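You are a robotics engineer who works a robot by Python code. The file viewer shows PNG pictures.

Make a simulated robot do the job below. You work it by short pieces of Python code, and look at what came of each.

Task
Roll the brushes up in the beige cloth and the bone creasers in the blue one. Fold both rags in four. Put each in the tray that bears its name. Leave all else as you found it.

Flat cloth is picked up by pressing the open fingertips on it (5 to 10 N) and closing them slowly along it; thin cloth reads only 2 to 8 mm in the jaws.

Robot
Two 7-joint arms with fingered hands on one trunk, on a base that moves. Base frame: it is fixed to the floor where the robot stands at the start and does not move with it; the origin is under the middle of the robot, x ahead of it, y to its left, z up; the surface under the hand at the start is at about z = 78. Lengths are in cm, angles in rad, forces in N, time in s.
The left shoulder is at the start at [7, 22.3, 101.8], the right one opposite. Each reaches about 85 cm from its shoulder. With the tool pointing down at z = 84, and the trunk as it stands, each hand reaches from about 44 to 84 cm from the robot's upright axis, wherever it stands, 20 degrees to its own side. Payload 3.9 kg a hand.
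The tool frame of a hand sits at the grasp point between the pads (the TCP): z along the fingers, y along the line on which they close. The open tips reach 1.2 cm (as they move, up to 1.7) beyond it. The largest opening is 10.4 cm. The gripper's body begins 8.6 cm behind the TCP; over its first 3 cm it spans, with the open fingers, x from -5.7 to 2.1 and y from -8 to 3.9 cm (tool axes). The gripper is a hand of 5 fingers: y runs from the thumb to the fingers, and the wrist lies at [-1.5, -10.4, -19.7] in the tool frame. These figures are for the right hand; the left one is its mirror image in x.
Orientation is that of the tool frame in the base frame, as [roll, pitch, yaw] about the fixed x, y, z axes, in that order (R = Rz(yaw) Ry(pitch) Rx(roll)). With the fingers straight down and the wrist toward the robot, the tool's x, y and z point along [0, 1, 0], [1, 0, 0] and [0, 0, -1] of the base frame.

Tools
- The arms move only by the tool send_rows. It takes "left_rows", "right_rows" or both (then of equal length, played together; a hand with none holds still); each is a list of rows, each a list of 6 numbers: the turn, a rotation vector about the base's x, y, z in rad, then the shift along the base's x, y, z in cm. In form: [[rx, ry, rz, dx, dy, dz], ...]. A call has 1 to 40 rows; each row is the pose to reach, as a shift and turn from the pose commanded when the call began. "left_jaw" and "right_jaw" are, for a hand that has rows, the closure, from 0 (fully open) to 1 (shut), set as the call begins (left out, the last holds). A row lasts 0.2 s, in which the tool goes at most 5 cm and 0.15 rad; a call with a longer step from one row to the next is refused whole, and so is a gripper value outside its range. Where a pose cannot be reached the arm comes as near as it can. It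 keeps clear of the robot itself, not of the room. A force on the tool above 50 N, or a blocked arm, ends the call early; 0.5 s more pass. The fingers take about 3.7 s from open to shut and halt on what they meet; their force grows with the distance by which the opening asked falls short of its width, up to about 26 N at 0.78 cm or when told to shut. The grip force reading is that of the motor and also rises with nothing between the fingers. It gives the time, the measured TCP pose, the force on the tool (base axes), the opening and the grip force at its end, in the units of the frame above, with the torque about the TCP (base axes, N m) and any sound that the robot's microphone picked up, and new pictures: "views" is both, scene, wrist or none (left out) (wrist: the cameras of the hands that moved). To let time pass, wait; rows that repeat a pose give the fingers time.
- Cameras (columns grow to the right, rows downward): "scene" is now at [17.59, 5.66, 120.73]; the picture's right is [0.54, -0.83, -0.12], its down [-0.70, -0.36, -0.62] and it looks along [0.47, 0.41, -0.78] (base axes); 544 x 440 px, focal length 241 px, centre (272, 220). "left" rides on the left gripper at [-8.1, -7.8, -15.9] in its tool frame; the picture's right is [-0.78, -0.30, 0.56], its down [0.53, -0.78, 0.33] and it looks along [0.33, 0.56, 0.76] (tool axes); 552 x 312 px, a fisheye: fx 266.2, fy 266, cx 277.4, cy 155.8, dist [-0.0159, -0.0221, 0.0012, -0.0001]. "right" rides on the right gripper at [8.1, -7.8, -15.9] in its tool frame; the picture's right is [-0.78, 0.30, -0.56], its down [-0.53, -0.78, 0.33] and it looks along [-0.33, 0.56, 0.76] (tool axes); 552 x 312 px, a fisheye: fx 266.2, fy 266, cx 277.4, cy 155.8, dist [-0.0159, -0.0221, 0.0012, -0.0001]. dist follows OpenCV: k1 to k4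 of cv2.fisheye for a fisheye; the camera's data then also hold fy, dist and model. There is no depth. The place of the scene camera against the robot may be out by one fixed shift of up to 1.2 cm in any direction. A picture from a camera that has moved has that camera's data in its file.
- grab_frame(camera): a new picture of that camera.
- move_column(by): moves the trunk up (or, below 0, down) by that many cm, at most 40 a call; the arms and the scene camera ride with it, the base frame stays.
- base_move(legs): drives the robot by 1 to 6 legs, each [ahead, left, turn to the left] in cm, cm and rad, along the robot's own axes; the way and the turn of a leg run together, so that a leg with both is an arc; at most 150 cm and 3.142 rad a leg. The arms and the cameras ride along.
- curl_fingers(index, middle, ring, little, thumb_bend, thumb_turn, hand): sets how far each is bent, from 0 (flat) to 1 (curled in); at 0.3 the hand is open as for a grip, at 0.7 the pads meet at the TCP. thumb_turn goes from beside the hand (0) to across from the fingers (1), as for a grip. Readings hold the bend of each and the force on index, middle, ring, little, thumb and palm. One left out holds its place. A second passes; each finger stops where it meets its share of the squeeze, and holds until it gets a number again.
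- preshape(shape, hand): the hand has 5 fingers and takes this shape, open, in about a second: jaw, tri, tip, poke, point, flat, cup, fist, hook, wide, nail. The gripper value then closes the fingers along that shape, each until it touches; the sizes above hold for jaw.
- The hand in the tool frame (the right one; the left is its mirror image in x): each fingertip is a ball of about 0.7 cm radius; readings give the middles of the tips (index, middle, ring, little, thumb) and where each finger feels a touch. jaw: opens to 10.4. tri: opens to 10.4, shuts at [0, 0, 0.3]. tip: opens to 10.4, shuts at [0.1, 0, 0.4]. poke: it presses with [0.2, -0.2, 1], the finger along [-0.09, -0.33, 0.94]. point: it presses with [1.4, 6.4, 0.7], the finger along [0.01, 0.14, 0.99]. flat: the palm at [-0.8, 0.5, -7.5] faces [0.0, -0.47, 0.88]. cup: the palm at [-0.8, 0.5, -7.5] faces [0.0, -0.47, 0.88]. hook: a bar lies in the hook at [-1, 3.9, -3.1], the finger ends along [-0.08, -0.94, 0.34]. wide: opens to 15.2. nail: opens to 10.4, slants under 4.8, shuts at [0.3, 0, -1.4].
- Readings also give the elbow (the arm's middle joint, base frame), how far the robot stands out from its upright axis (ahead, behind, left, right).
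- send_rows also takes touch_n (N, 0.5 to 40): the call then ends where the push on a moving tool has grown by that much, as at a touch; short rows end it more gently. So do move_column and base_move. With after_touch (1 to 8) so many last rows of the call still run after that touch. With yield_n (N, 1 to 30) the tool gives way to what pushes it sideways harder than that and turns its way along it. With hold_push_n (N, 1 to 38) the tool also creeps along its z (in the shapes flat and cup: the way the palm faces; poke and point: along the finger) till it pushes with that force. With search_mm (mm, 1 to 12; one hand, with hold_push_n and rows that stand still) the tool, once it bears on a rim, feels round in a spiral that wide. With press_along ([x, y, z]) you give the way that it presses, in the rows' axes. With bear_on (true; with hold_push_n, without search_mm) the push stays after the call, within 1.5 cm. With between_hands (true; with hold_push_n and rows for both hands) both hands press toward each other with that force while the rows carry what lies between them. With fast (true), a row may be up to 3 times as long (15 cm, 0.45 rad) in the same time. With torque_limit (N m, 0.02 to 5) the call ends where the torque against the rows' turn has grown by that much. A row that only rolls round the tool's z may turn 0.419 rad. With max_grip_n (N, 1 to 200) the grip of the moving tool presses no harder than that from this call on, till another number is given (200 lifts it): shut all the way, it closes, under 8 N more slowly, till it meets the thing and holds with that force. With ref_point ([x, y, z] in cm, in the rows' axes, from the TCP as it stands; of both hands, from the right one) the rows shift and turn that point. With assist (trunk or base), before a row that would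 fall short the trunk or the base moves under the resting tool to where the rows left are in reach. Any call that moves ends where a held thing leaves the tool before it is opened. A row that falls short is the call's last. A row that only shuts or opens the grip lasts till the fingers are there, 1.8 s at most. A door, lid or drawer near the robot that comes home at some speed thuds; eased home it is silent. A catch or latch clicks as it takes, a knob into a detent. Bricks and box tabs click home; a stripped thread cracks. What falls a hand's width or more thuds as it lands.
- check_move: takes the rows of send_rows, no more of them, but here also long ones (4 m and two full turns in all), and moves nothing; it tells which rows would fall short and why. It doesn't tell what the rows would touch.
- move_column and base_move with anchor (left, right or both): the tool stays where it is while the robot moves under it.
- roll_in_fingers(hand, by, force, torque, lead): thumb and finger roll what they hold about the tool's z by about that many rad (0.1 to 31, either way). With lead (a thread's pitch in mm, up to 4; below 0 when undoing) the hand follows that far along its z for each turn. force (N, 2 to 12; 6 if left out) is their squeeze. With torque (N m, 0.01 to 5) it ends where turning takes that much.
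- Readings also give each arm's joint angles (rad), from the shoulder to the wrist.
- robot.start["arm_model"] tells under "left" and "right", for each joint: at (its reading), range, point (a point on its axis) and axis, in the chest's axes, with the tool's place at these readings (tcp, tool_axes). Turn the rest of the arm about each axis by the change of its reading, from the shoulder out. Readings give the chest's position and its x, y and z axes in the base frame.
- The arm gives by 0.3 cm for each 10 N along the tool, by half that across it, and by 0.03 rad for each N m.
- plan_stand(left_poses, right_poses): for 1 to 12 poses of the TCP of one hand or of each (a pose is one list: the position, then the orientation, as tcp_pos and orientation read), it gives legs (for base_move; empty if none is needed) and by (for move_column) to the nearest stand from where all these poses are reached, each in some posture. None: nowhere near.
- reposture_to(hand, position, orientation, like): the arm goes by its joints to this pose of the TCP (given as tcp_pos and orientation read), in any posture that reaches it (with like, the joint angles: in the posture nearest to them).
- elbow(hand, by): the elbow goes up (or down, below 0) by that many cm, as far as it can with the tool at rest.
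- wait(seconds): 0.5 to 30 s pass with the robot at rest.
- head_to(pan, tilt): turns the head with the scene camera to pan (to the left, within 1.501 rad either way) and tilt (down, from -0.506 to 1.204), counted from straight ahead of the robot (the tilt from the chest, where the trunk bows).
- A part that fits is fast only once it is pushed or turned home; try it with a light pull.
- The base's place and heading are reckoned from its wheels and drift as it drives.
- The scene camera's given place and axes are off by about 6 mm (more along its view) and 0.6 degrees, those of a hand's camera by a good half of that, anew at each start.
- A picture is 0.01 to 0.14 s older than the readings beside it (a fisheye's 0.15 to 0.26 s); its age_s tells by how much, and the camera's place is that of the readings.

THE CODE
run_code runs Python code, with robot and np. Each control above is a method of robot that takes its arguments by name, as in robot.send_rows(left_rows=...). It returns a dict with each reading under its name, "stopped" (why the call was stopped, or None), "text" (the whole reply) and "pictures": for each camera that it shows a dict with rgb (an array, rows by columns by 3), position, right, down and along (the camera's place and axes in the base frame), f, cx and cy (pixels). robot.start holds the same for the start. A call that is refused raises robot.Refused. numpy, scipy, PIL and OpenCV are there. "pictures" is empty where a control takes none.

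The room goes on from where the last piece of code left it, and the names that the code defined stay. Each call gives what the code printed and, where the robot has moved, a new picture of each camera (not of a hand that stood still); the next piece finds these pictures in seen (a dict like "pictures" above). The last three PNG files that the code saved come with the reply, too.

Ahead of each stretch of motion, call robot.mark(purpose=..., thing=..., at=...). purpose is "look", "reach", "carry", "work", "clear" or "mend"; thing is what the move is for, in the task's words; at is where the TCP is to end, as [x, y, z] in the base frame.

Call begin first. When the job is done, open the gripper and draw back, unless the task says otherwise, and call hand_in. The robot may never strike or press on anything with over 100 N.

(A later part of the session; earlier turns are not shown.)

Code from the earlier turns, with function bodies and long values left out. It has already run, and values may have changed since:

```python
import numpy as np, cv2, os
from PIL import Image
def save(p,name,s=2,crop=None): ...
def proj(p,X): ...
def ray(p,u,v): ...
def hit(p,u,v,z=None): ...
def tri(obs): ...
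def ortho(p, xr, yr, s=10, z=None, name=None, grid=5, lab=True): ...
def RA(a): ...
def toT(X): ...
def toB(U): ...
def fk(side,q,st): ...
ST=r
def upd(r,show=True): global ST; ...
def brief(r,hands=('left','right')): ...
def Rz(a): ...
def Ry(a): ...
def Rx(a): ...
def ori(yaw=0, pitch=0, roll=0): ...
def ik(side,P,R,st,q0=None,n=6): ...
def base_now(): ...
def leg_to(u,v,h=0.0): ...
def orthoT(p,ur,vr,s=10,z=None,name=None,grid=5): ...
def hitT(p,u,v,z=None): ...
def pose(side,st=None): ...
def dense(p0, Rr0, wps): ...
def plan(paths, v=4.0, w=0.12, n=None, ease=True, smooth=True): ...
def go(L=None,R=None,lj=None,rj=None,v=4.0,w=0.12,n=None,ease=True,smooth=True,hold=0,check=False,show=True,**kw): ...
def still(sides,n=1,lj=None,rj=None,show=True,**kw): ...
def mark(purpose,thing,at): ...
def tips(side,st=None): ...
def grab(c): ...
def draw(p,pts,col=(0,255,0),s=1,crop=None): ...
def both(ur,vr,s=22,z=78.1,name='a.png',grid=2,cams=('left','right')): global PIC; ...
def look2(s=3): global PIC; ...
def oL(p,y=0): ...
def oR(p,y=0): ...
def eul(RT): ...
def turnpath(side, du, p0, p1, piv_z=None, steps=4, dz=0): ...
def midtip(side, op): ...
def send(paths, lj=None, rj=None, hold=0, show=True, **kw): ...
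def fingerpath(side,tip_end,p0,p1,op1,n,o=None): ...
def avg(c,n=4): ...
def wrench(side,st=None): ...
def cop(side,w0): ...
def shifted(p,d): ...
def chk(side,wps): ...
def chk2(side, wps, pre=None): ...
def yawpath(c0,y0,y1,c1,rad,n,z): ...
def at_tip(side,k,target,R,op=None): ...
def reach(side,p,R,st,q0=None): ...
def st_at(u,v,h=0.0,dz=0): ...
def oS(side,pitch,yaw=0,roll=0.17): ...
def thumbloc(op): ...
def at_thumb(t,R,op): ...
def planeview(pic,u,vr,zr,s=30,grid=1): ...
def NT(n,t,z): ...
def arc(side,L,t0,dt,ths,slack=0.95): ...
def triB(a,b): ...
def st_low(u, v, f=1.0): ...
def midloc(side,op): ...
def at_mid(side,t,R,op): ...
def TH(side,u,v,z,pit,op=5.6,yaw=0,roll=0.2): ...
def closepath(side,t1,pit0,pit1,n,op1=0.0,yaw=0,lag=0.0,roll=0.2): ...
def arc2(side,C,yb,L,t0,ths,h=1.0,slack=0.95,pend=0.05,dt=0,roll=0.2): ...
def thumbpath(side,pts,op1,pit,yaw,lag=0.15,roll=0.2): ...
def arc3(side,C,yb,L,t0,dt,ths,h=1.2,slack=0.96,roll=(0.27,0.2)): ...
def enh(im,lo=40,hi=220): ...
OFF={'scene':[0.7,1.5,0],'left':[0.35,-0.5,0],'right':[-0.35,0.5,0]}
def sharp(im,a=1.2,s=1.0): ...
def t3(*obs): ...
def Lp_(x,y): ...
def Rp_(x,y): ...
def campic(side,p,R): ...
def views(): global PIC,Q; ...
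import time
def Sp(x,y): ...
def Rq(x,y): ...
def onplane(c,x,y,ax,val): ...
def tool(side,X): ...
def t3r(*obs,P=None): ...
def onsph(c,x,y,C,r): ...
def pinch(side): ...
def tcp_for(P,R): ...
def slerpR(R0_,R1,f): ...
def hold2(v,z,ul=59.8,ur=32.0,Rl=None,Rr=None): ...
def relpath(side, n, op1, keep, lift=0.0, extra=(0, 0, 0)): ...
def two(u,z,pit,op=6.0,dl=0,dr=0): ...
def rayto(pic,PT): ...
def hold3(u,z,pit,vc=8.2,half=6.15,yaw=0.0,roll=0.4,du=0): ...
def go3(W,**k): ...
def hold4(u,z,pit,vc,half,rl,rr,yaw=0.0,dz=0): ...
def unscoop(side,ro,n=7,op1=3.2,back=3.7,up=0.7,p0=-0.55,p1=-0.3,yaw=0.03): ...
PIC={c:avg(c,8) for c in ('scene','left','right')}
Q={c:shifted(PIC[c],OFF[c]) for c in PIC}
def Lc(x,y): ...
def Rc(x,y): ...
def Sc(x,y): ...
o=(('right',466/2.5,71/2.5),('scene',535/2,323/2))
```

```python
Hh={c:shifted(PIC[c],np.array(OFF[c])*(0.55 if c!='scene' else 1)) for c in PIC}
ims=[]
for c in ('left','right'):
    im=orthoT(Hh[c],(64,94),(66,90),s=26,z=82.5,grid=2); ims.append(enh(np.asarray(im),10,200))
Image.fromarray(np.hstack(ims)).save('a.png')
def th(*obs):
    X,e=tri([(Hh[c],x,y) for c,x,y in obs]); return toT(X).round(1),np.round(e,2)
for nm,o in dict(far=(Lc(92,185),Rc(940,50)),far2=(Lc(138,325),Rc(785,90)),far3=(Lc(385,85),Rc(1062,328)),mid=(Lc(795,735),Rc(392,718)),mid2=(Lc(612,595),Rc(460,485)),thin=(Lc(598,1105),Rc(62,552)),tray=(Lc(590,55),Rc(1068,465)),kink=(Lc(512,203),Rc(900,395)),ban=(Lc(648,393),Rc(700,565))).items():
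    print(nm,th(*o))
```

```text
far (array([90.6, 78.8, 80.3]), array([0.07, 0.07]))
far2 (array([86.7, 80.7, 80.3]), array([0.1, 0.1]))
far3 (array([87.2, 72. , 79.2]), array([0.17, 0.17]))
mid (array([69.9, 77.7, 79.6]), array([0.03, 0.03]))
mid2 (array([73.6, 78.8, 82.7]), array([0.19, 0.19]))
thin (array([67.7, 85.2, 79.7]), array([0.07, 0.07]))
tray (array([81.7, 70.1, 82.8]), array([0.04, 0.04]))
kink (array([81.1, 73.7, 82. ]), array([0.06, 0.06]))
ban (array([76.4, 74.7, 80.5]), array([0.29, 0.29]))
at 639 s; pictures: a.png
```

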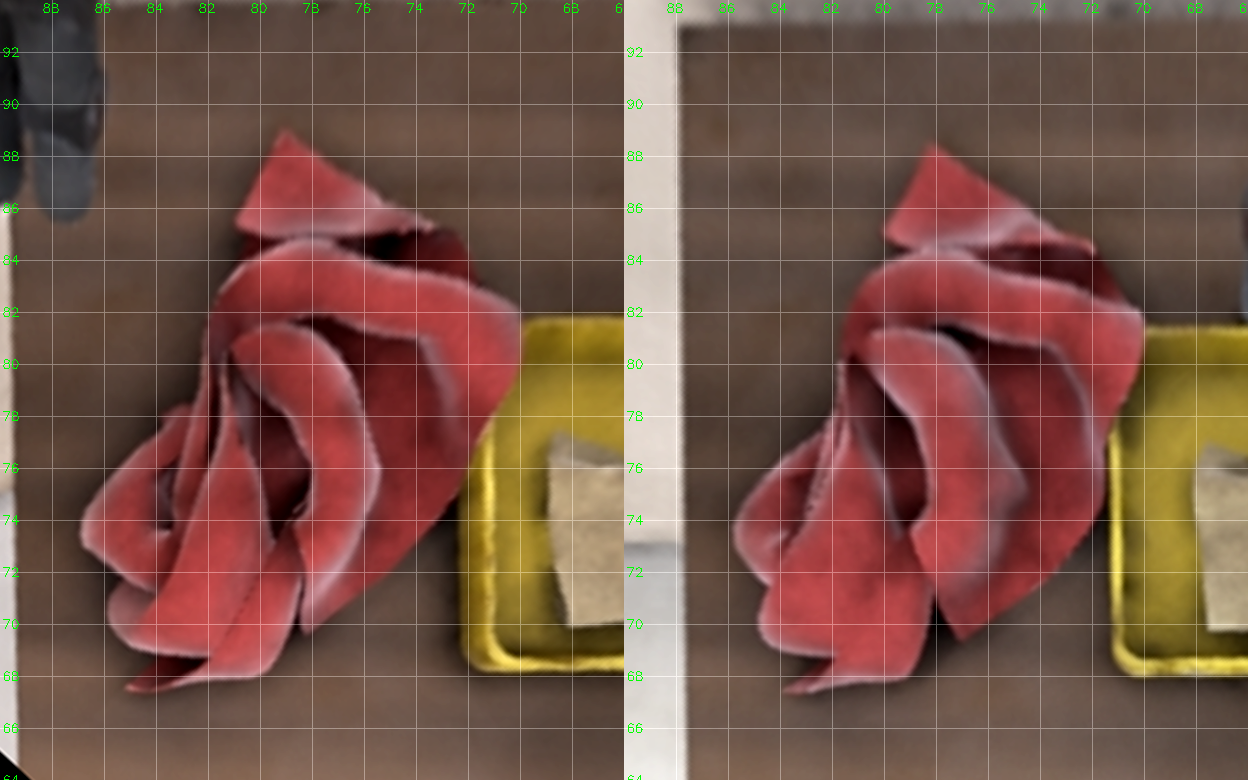

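```python
import linecache,re
ks=sorted([k for k in linecache.cache if re.match(r'^<?code\d+>?$',k)],key=lambda k:int(re.findall(r'\d+',k)[0]))
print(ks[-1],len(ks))
out=''
for k in ks[-62:]:
    src=''.join(linecache.cache[k][2])
    if re.search(r'(^|\n|;|=)\s*(go3?|send|still|upd|robot\.base_move)\(',src) and 'mark(' in src:
        ls=[l for l in src.split('\n') if l.strip() and not re.match(r'\s*(views|save|print|Image|look2|im=|a=|b=)',l)]
        out+='## '+k+'\n'+'\n'.join(ls)+'\n'
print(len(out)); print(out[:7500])
```

```text
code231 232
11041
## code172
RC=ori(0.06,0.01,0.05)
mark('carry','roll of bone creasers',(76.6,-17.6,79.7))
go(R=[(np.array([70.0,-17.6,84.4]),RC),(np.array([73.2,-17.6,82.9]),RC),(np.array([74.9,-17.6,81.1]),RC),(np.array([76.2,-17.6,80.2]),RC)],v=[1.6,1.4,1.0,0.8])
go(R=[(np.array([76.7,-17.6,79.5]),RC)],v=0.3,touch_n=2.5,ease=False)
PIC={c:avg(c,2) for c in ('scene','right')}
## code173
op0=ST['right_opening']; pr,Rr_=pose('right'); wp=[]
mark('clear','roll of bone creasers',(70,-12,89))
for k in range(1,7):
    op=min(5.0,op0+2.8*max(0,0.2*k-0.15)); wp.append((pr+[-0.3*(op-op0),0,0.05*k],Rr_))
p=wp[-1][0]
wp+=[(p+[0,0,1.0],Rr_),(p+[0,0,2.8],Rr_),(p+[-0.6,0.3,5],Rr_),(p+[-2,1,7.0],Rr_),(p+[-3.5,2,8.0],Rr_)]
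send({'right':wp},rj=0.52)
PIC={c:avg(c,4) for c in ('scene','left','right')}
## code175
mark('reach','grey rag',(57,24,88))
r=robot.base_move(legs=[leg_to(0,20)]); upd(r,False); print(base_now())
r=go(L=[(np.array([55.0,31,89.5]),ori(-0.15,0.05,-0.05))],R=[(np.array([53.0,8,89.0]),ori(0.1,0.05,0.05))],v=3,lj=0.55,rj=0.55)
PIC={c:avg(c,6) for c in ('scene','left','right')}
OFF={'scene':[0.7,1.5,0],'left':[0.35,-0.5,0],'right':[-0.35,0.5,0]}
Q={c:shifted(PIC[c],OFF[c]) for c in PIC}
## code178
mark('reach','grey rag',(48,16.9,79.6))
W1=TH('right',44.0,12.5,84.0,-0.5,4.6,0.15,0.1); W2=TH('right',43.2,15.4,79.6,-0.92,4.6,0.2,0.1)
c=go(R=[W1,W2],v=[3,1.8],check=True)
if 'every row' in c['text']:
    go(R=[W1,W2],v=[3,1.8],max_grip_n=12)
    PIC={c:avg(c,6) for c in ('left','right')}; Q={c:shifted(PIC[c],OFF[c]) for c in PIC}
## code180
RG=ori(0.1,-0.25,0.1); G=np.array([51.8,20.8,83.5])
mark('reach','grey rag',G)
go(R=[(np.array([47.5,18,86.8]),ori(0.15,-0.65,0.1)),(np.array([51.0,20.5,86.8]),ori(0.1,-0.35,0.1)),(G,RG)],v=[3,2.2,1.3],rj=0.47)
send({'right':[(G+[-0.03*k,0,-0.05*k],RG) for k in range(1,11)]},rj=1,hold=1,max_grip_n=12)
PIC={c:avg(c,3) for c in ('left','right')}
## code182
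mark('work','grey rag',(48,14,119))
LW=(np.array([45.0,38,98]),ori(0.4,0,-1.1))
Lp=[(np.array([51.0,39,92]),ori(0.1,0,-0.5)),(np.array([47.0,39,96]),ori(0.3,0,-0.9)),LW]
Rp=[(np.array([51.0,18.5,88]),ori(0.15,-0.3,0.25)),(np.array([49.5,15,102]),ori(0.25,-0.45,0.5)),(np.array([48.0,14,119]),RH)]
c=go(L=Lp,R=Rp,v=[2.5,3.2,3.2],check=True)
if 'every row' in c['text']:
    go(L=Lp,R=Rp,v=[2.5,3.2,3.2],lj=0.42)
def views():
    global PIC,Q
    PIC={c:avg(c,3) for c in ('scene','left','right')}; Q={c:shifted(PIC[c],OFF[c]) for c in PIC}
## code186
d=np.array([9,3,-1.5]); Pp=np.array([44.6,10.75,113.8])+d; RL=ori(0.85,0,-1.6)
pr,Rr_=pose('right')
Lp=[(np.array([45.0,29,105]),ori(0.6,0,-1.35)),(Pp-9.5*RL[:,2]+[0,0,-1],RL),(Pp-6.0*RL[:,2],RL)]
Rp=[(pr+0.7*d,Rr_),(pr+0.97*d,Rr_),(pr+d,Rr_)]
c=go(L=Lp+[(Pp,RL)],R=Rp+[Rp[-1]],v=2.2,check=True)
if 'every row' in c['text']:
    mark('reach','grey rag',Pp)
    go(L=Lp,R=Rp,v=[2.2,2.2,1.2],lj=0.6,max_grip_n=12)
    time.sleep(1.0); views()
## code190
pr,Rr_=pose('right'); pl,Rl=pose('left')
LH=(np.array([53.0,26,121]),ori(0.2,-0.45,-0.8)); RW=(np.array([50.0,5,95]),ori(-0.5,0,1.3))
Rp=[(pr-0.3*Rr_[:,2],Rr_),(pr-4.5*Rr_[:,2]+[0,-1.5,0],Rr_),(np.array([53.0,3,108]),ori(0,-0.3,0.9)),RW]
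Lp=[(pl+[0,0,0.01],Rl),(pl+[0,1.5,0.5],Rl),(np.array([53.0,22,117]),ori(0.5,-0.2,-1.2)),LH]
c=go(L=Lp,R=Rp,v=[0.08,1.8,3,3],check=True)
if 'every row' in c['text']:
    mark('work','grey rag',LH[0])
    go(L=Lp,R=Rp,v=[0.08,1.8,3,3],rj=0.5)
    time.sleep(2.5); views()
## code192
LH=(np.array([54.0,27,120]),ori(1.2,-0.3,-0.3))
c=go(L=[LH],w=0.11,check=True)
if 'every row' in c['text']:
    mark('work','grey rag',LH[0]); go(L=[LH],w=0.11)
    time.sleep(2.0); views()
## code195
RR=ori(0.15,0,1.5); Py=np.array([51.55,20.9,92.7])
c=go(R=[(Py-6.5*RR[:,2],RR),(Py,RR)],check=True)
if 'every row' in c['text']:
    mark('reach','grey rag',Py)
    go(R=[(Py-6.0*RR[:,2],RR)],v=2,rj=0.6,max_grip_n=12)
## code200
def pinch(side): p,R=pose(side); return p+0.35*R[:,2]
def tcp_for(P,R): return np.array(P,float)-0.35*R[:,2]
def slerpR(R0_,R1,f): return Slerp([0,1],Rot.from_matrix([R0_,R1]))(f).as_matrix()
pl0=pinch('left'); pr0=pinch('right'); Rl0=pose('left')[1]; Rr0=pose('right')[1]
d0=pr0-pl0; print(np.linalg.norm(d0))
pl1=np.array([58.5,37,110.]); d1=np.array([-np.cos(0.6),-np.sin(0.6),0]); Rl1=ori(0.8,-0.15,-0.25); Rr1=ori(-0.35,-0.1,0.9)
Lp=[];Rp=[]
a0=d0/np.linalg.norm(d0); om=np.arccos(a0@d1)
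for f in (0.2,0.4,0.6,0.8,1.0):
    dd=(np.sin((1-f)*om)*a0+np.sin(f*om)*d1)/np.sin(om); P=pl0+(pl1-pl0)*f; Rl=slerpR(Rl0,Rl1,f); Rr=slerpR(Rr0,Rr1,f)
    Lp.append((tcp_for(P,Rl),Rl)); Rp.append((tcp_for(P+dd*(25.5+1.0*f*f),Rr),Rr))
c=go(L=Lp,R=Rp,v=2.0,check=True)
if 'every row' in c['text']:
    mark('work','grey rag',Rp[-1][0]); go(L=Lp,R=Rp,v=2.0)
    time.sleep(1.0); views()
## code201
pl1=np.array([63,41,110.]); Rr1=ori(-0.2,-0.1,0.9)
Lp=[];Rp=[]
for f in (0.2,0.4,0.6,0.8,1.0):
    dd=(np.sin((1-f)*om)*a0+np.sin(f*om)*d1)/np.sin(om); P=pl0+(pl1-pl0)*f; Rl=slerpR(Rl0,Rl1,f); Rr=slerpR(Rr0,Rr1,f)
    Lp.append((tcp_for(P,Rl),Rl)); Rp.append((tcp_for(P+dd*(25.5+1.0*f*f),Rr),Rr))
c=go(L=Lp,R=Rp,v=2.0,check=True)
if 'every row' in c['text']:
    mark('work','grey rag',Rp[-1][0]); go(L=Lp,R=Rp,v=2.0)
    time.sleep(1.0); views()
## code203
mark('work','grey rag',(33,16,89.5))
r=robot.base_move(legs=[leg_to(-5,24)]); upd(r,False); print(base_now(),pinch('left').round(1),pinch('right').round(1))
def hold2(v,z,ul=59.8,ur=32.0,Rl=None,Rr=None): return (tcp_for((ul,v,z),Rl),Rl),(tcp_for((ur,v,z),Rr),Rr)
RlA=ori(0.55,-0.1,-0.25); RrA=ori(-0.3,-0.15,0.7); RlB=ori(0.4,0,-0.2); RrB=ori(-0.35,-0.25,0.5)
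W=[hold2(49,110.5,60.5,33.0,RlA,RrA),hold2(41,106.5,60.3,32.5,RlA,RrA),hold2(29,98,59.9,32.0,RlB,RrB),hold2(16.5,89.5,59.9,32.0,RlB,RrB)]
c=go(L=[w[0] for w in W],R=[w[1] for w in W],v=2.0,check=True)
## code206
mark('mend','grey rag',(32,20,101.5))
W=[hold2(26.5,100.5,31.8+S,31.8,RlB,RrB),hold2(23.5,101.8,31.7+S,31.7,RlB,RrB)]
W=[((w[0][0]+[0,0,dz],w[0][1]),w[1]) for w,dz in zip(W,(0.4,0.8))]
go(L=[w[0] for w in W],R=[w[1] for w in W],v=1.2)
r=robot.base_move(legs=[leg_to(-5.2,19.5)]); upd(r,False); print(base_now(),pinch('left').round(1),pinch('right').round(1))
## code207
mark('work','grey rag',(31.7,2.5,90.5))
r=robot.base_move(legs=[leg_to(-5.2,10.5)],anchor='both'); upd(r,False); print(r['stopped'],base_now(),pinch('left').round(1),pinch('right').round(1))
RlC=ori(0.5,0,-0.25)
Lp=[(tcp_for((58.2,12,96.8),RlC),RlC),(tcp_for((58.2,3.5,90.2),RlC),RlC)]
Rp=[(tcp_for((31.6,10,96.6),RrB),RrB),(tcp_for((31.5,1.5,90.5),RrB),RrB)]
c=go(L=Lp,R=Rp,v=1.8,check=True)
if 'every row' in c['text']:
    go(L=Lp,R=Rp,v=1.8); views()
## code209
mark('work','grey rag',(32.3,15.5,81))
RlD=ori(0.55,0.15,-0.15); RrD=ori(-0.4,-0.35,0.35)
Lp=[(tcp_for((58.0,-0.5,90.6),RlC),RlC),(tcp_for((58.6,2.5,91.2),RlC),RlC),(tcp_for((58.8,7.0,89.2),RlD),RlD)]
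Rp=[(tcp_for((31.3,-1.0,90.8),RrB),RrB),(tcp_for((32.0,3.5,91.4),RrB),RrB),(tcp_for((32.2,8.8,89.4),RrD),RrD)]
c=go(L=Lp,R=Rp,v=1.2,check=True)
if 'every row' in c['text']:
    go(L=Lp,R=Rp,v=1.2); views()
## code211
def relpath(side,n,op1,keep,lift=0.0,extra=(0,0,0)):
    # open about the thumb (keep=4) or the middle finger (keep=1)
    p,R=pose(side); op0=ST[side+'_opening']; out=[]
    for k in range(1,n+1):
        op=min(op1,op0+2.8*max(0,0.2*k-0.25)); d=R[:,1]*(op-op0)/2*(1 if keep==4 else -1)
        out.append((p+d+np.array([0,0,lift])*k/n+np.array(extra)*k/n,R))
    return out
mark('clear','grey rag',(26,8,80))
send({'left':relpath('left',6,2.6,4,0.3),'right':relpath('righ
at 639 s; pictures: none, as the robot has not moved
```

```python
RG=ori(-1.55,0,0.25); G=np.array([77.2,76.5,81.8])
print(reach('left',G,RG,ST))
pre=G-4.8*RG[:,2]
Lp=[(np.array([76.0,81.5,90.5]),ori(-1.0,0,0.1)),(pre,RG)]
c=go(L=Lp+[(G,RG)],v=2.5,check=True)
if 'every row' in c['text']:
    mark('reach','red rag',G)
    go(L=Lp,v=2.2,max_grip_n=12)
    views()
    print(tips('left').round(1))
    def dots(c,pts,P=None,s=4,crop=None):
        p=(P or PIC)[c]; im=enh(sharp(p['rgb']),10,210); x0,y0=(crop[0],crop[1]) if crop else (0,0)
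        if crop: im=im[crop[1]:crop[3],crop[0]:crop[2]]
        im=cv2.resize(im,None,fx=s,fy=s,interpolation=cv2.INTER_CUBIC)
        for X in pts:
            q=proj(p,toB(np.array(X,float))); cv2.circle(im,(int((q[0]-x0+0.5)*s),int((q[1]-y0+0.5)*s)),4,(0,255,0),1)
        return im
    Hh={c:shifted(PIC[c],np.array(OFF[c])*(0.55 if c=='right' else 1 if c=='scene' else 0)) for c in PIC}
    T_=tips('left')+(G-pre)
    Image.fromarray(dots('left',T_,Hh,4,(150,40,450,312))).save('a.png'); Image.fromarray(dots('right',T_,Hh,5,(40,10,270,210))).save('b.png')
```

```text
(np.float64(0.0), array([ 1.21,  0.41, -1.32,  0.83, -1.29,  0.98,  1.67]), np.float64(0.79), array([ 46.,  97., 107.]))
16 rows: every row is in reach
left fingertips at the last pose, as now bent (base frame): [[58.2, 88.8, 81.3], [59.8, 89.2, 81.7], [61.4, 89.5, 82.4], [62.4, 89.6, 84.0], [57.3, 94.9, 81.5]]
t 642.3 stopped: None
  left T [76.06 76.41 86.44] F [-0.1  0.1  0.2] open 4.59 gf 0.1 ff [0.1, 0.1, 0.0, 0.0, 0.0, 0.1] q [ 1.35  0.52 -1.5   1.04  1.95 -0.92 -1.34] elb [ 45. 100. 111.]
[[75.6 73.4 85.9]
 [77.3 73.5 86.3]
 [78.8 73.4 87.1]
 [79.9 73.2 88.6]
 [76.1 79.6 86.1]]
at 642 s; pictures: scene, left, a.png, b.png
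```

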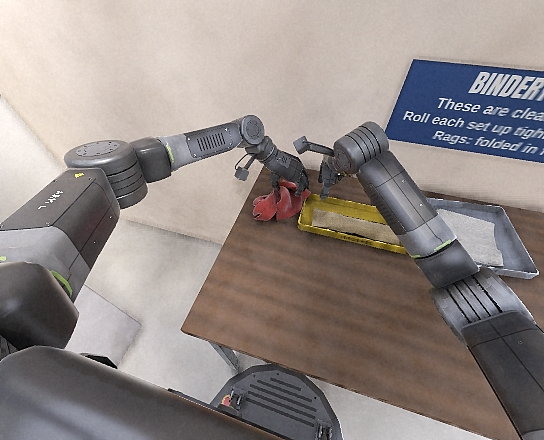

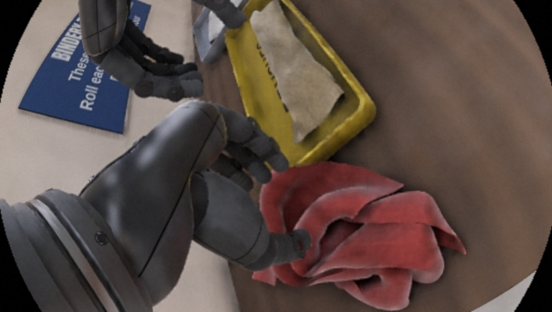

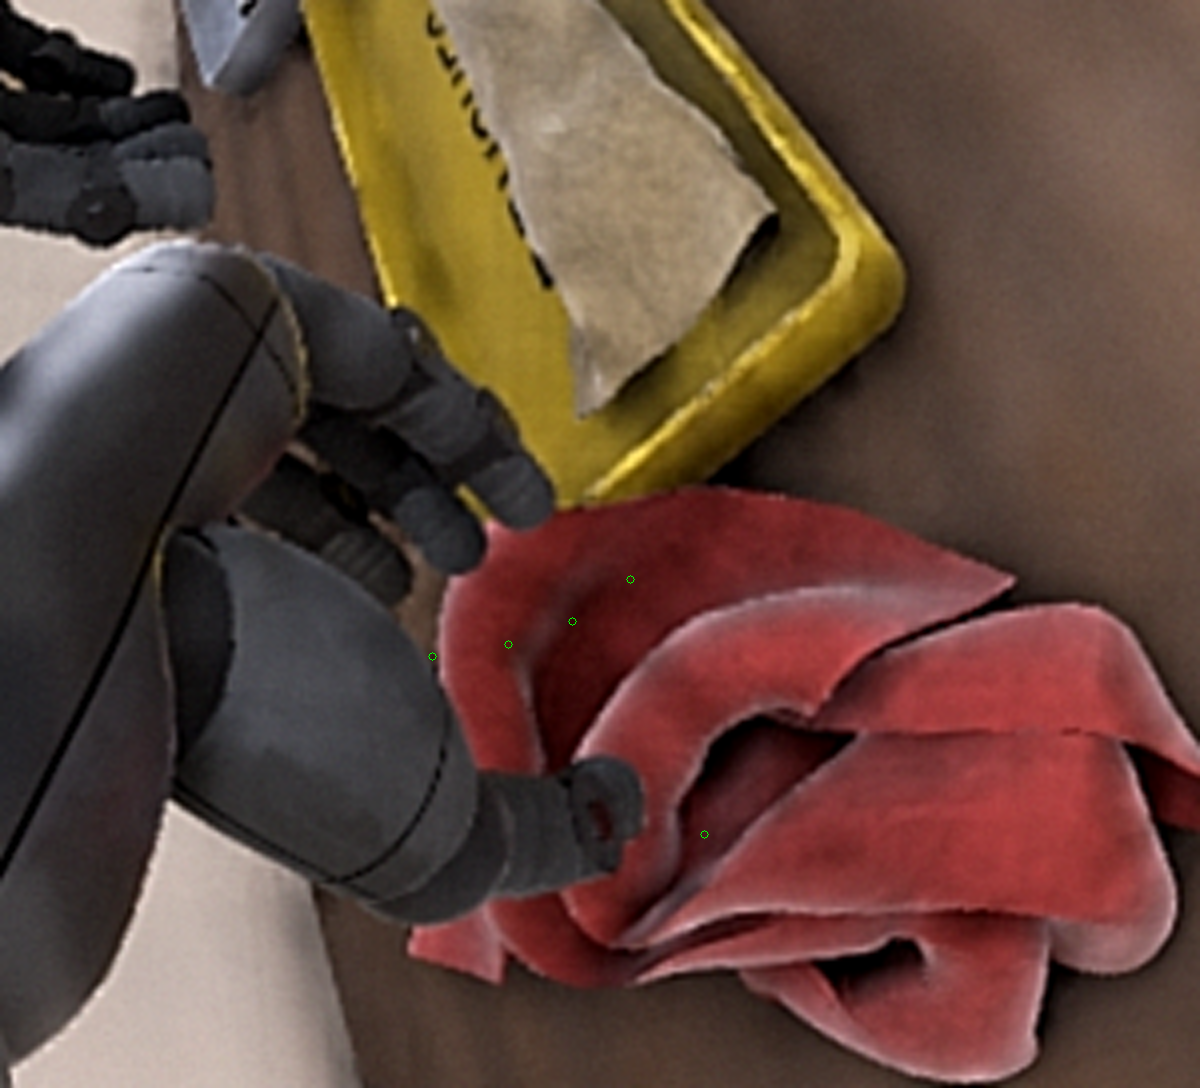

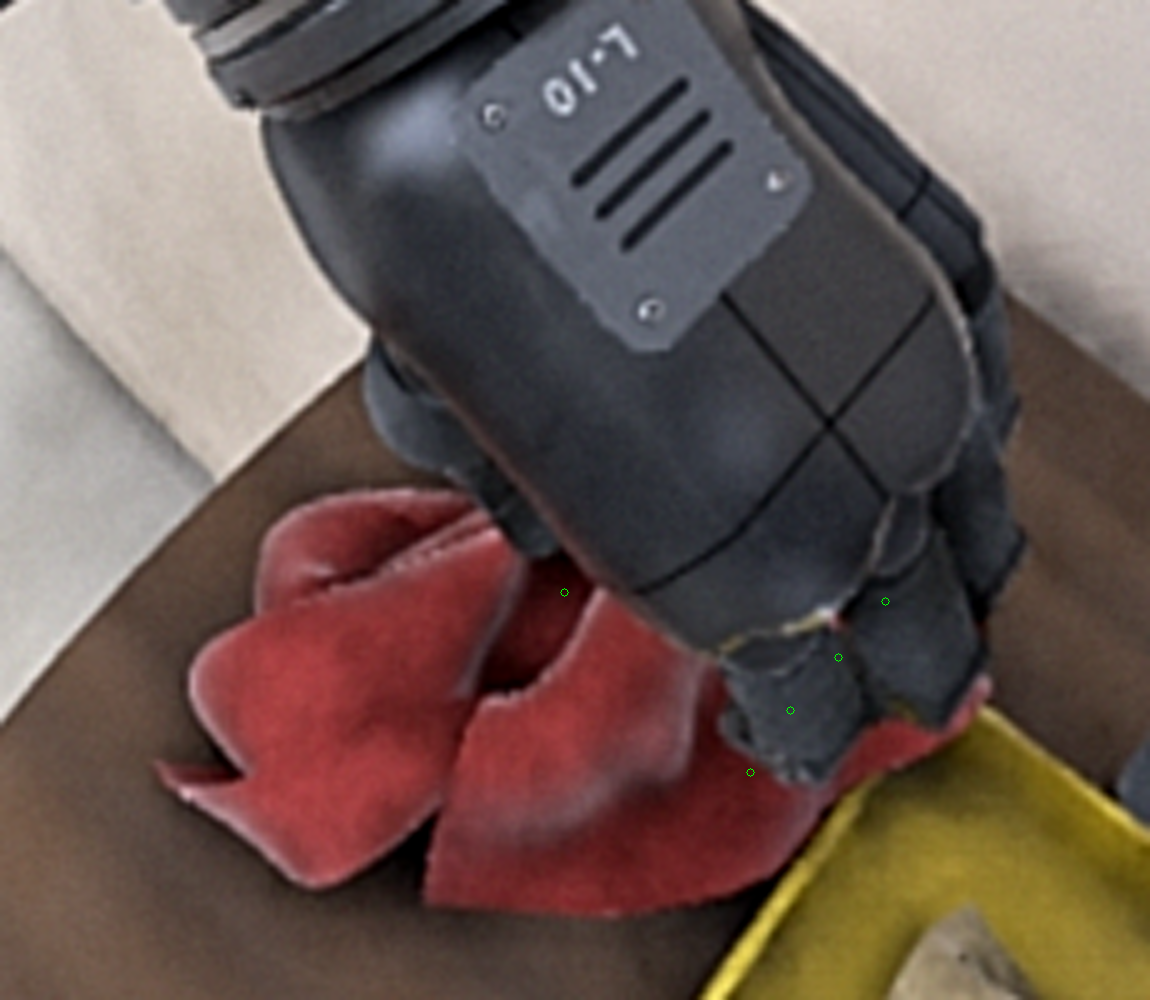

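```python
G=np.array([77.1,76.45,81.6])
go(L=[(G,RG)],v=1.2,show=False)
send({'left':[(G+[0,0.04*k,-0.04*k],RG) for k in range(1,10)]},lj=1,hold=1,max_grip_n=12)
views()
Image.fromarray(dots('left',[],None,4,(150,40,450,312))).save('a.png')
```

```text
t 646.2 stopped: None
  left T [77.09 76.88 81.25] F [-0.  -0.1  0.1] open 0.0 gf 12.0 ff [0.0, 0.0, 0.1, 0.1, 0.1, 0.0] q [ 1.25  0.44 -1.45  0.84  1.96 -0.93 -1.48] elb [ 46.  97. 108.]
at 646 s; pictures: scene, left, a.png
```

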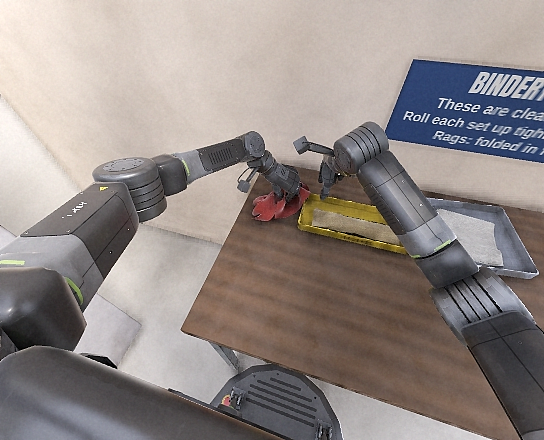

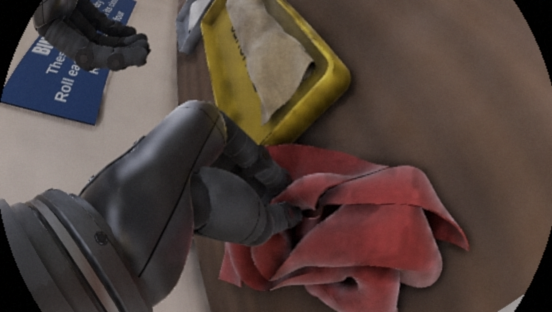

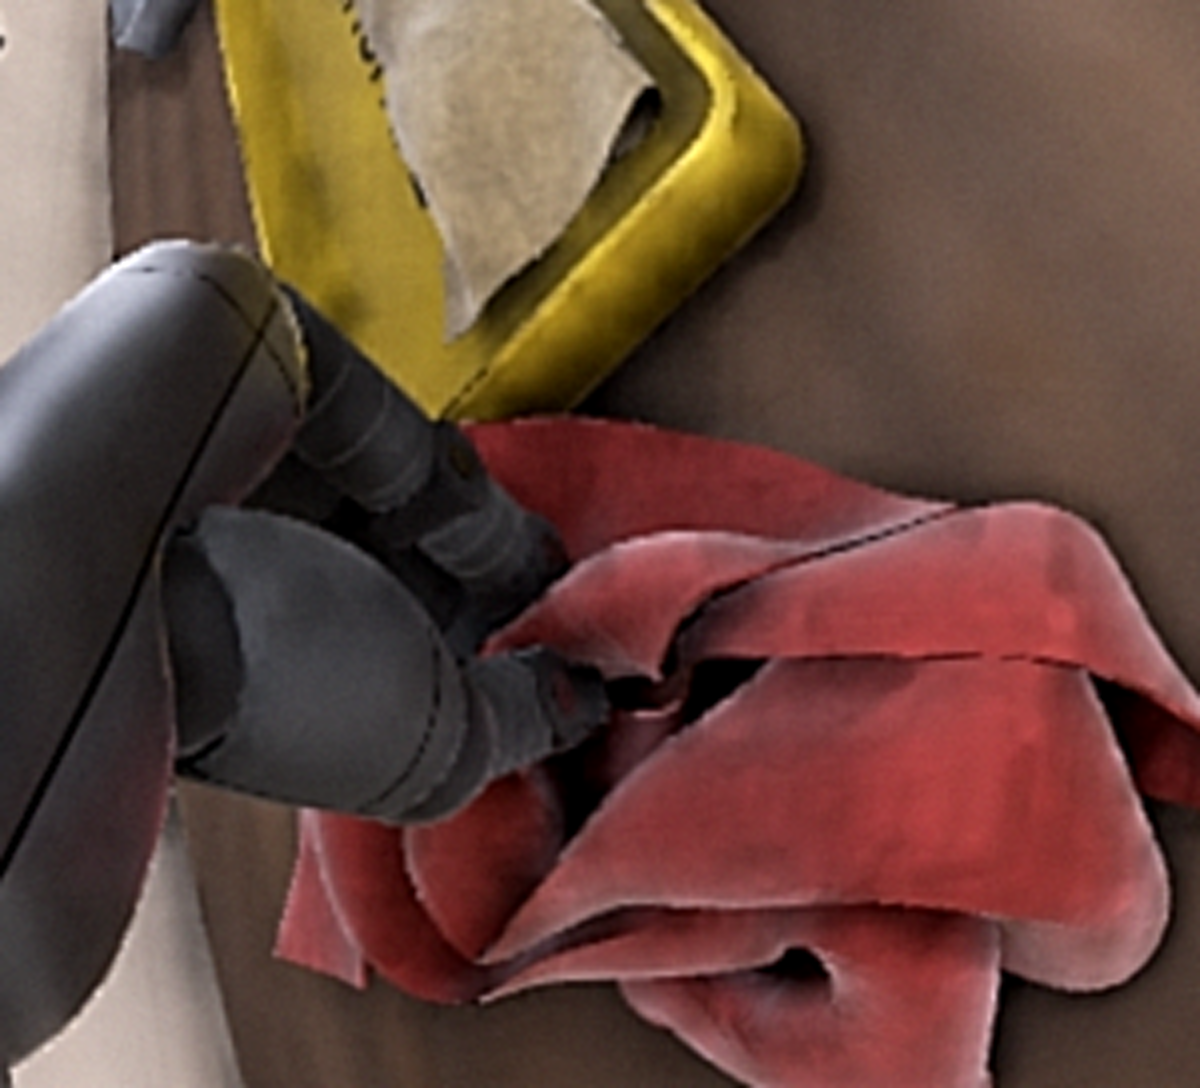

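```python
pl,Rl=pose('left')
LH=(np.array([71.5,76,120.0]),ori(-0.55,-0.5,-0.4))
Lp=[(pl+[-0.5,0.5,7],ori(-1.45,-0.05,0.18)),(np.array([73.5,77,103.0]),ori(-1.0,-0.3,-0.1)),LH]
Rp=[(np.array([70.0,61,95]),ori(0.05,0,0.3)),(np.array([65.0,56,99]),ori(-0.25,0,0.8)),(np.array([61.0,54,104]),ori(-0.55,0,1.25))]
c=go(L=Lp,R=Rp,v=[2.0,3.2,3.2],check=True)
if 'every row' in c['text']:
    mark('work','red rag',LH[0])
    go(L=Lp,R=Rp,v=[2.0,3.2,3.2],rj=0.6)
    views(); save(PIC['scene'],'a.png',2); save(PIC['right'],'b.png',2)
```

```text
17 rows: every row is in reach
left fingertips at the last pose, as now bent (base frame): [[52.6, 89.4, 120.1], [53.1, 90.8, 119.3], [53.8, 92.4, 119.0], [54.2, 94.2, 119.6], [51.7, 90.3, 119.2]]
right fingertips at the last pose, as now bent (base frame): [[50.3, 65.9, 104.4], [50.2, 65.4, 102.8], [49.9, 64.5, 101.3], [49.6, 62.9, 100.4], [44.4, 67.6, 103.9]]
t 650.7 stopped: None
  left T [ 71.41  76.01 120.05] F [0.2 0.1 0.7] open 0.0 gf 12.0 ff [0.0, 0.1, 0.0, 0.1, 0.1, 0.1] q [ 1.79  0.93 -1.46  1.62  1.97 -0.63  0.1 ] elb [ 38. 110. 123.]
  right T [ 61.04  53.95 104.02] F [ 0.7 -1.2 -0.9] open 4.16 gf 0.0 ff [0.0, 0.0, 0.1, 0.0, 0.1, 0.0] q [ 0.18  0.24 -0.22  2.38  0.25 -1.12  1.48] elb [23. 33. 87.]
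at 652 s; pictures: scene, right, left, a.png, b.png
```

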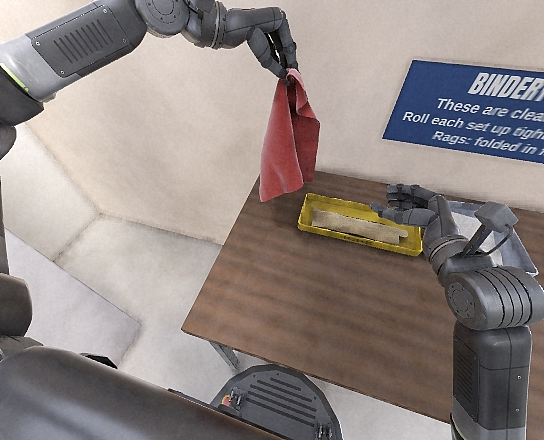

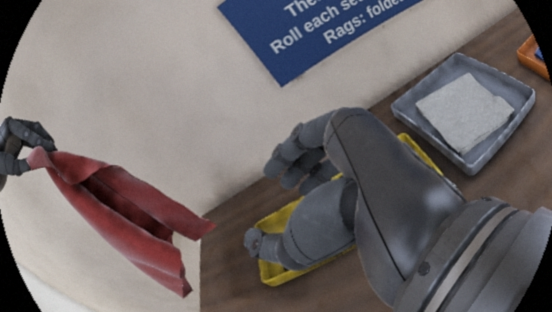

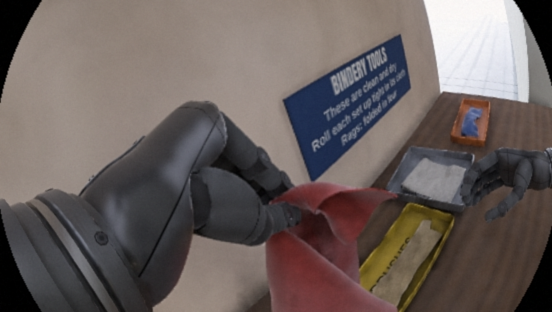

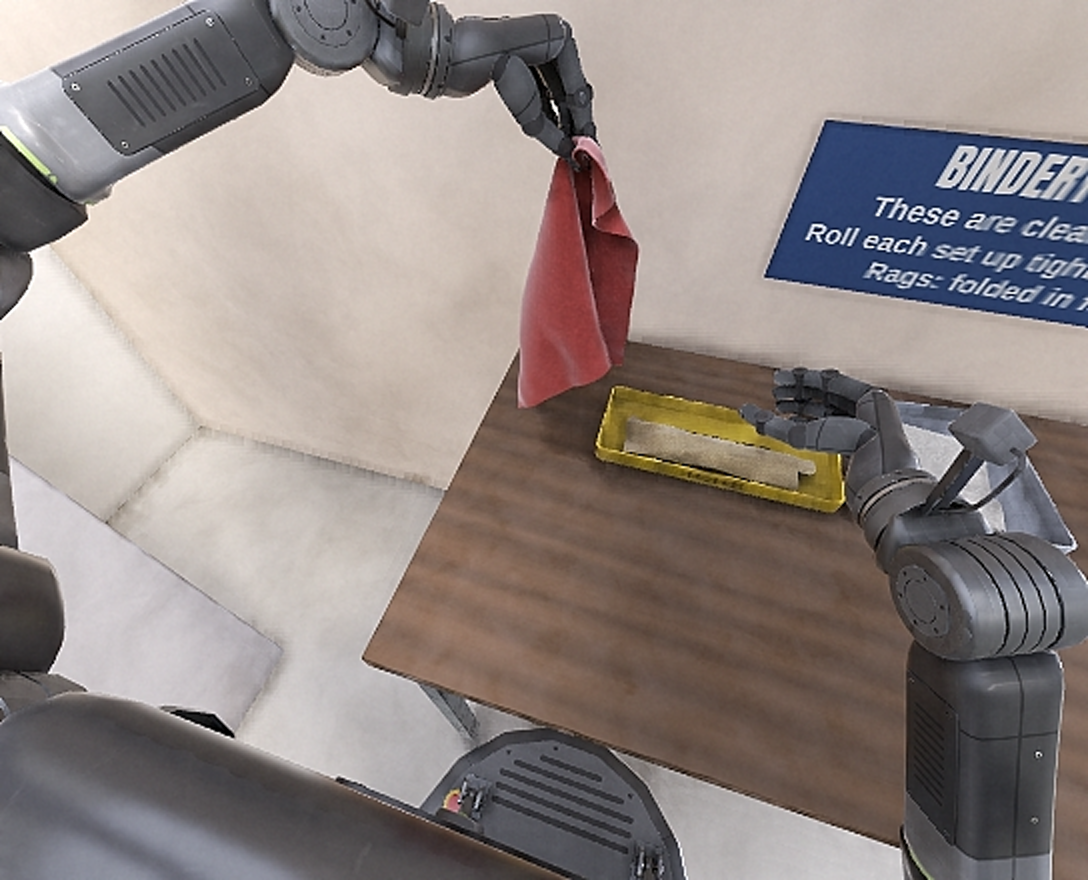

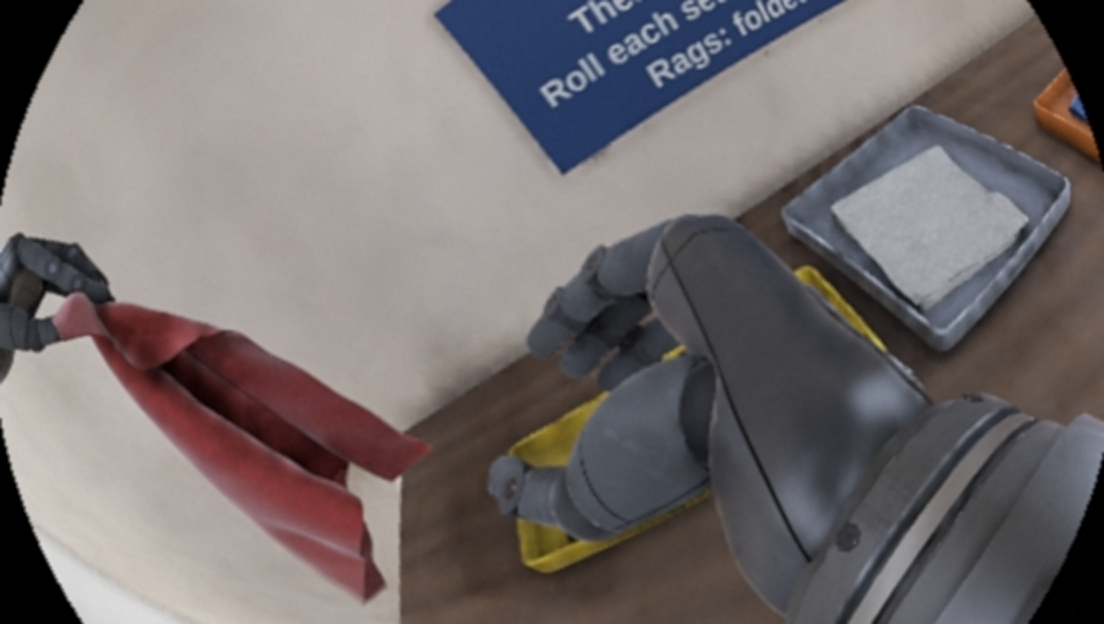

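```python
mark('carry','red rag',(56.5,53,120))
r=robot.base_move(legs=[leg_to(0,40)]); upd(r,False); print(r['stopped'],base_now()); brief(r)
time.sleep(2.0)
PIC={c:avg(c,6) for c in ('scene','left','right')}; Q={c:shifted(PIC[c],OFF[c]) for c in PIC}
save(enh(sharp(PIC['scene']['rgb'],0.5),10,230),'a.png',7,(240,50,350,215))
save(enh(sharp(PIC['right']['rgb']),10,200),'b.png',5,(0,110,240,312))
save(enh(sharp(PIC['left']['rgb']),10,200),'c.png',6,(230,150,430,312))
```

```text
None (array([-0.10918321, 40.1435783 ]), -0.007000000000000006)
t 654.1 stopped: None
  left T [ 56.26  52.98 120.1 ] F [ 0.1 -0.   0.5] open 0.0 gf 11.8 ff [0.0, 0.0, 0.0, 0.0, 0.0, 0.0] q [ 1.79  0.93 -1.46  1.62  1.97 -0.64  0.1 ] elb [ 22.  87. 123.]
  right T [ 45.93  30.97 104.01] F [ 0.9 -0.5 -0.8] open 4.16 gf 0.1 ff [0.0, 0.0, 0.0, 0.0, 0.0, 0.0] q [ 0.18  0.24 -0.22  2.38  0.25 -1.12  1.48] elb [ 8. 10. 87.]
at 658 s; pictures: scene, right, left, a.png, b.png, c.png
```

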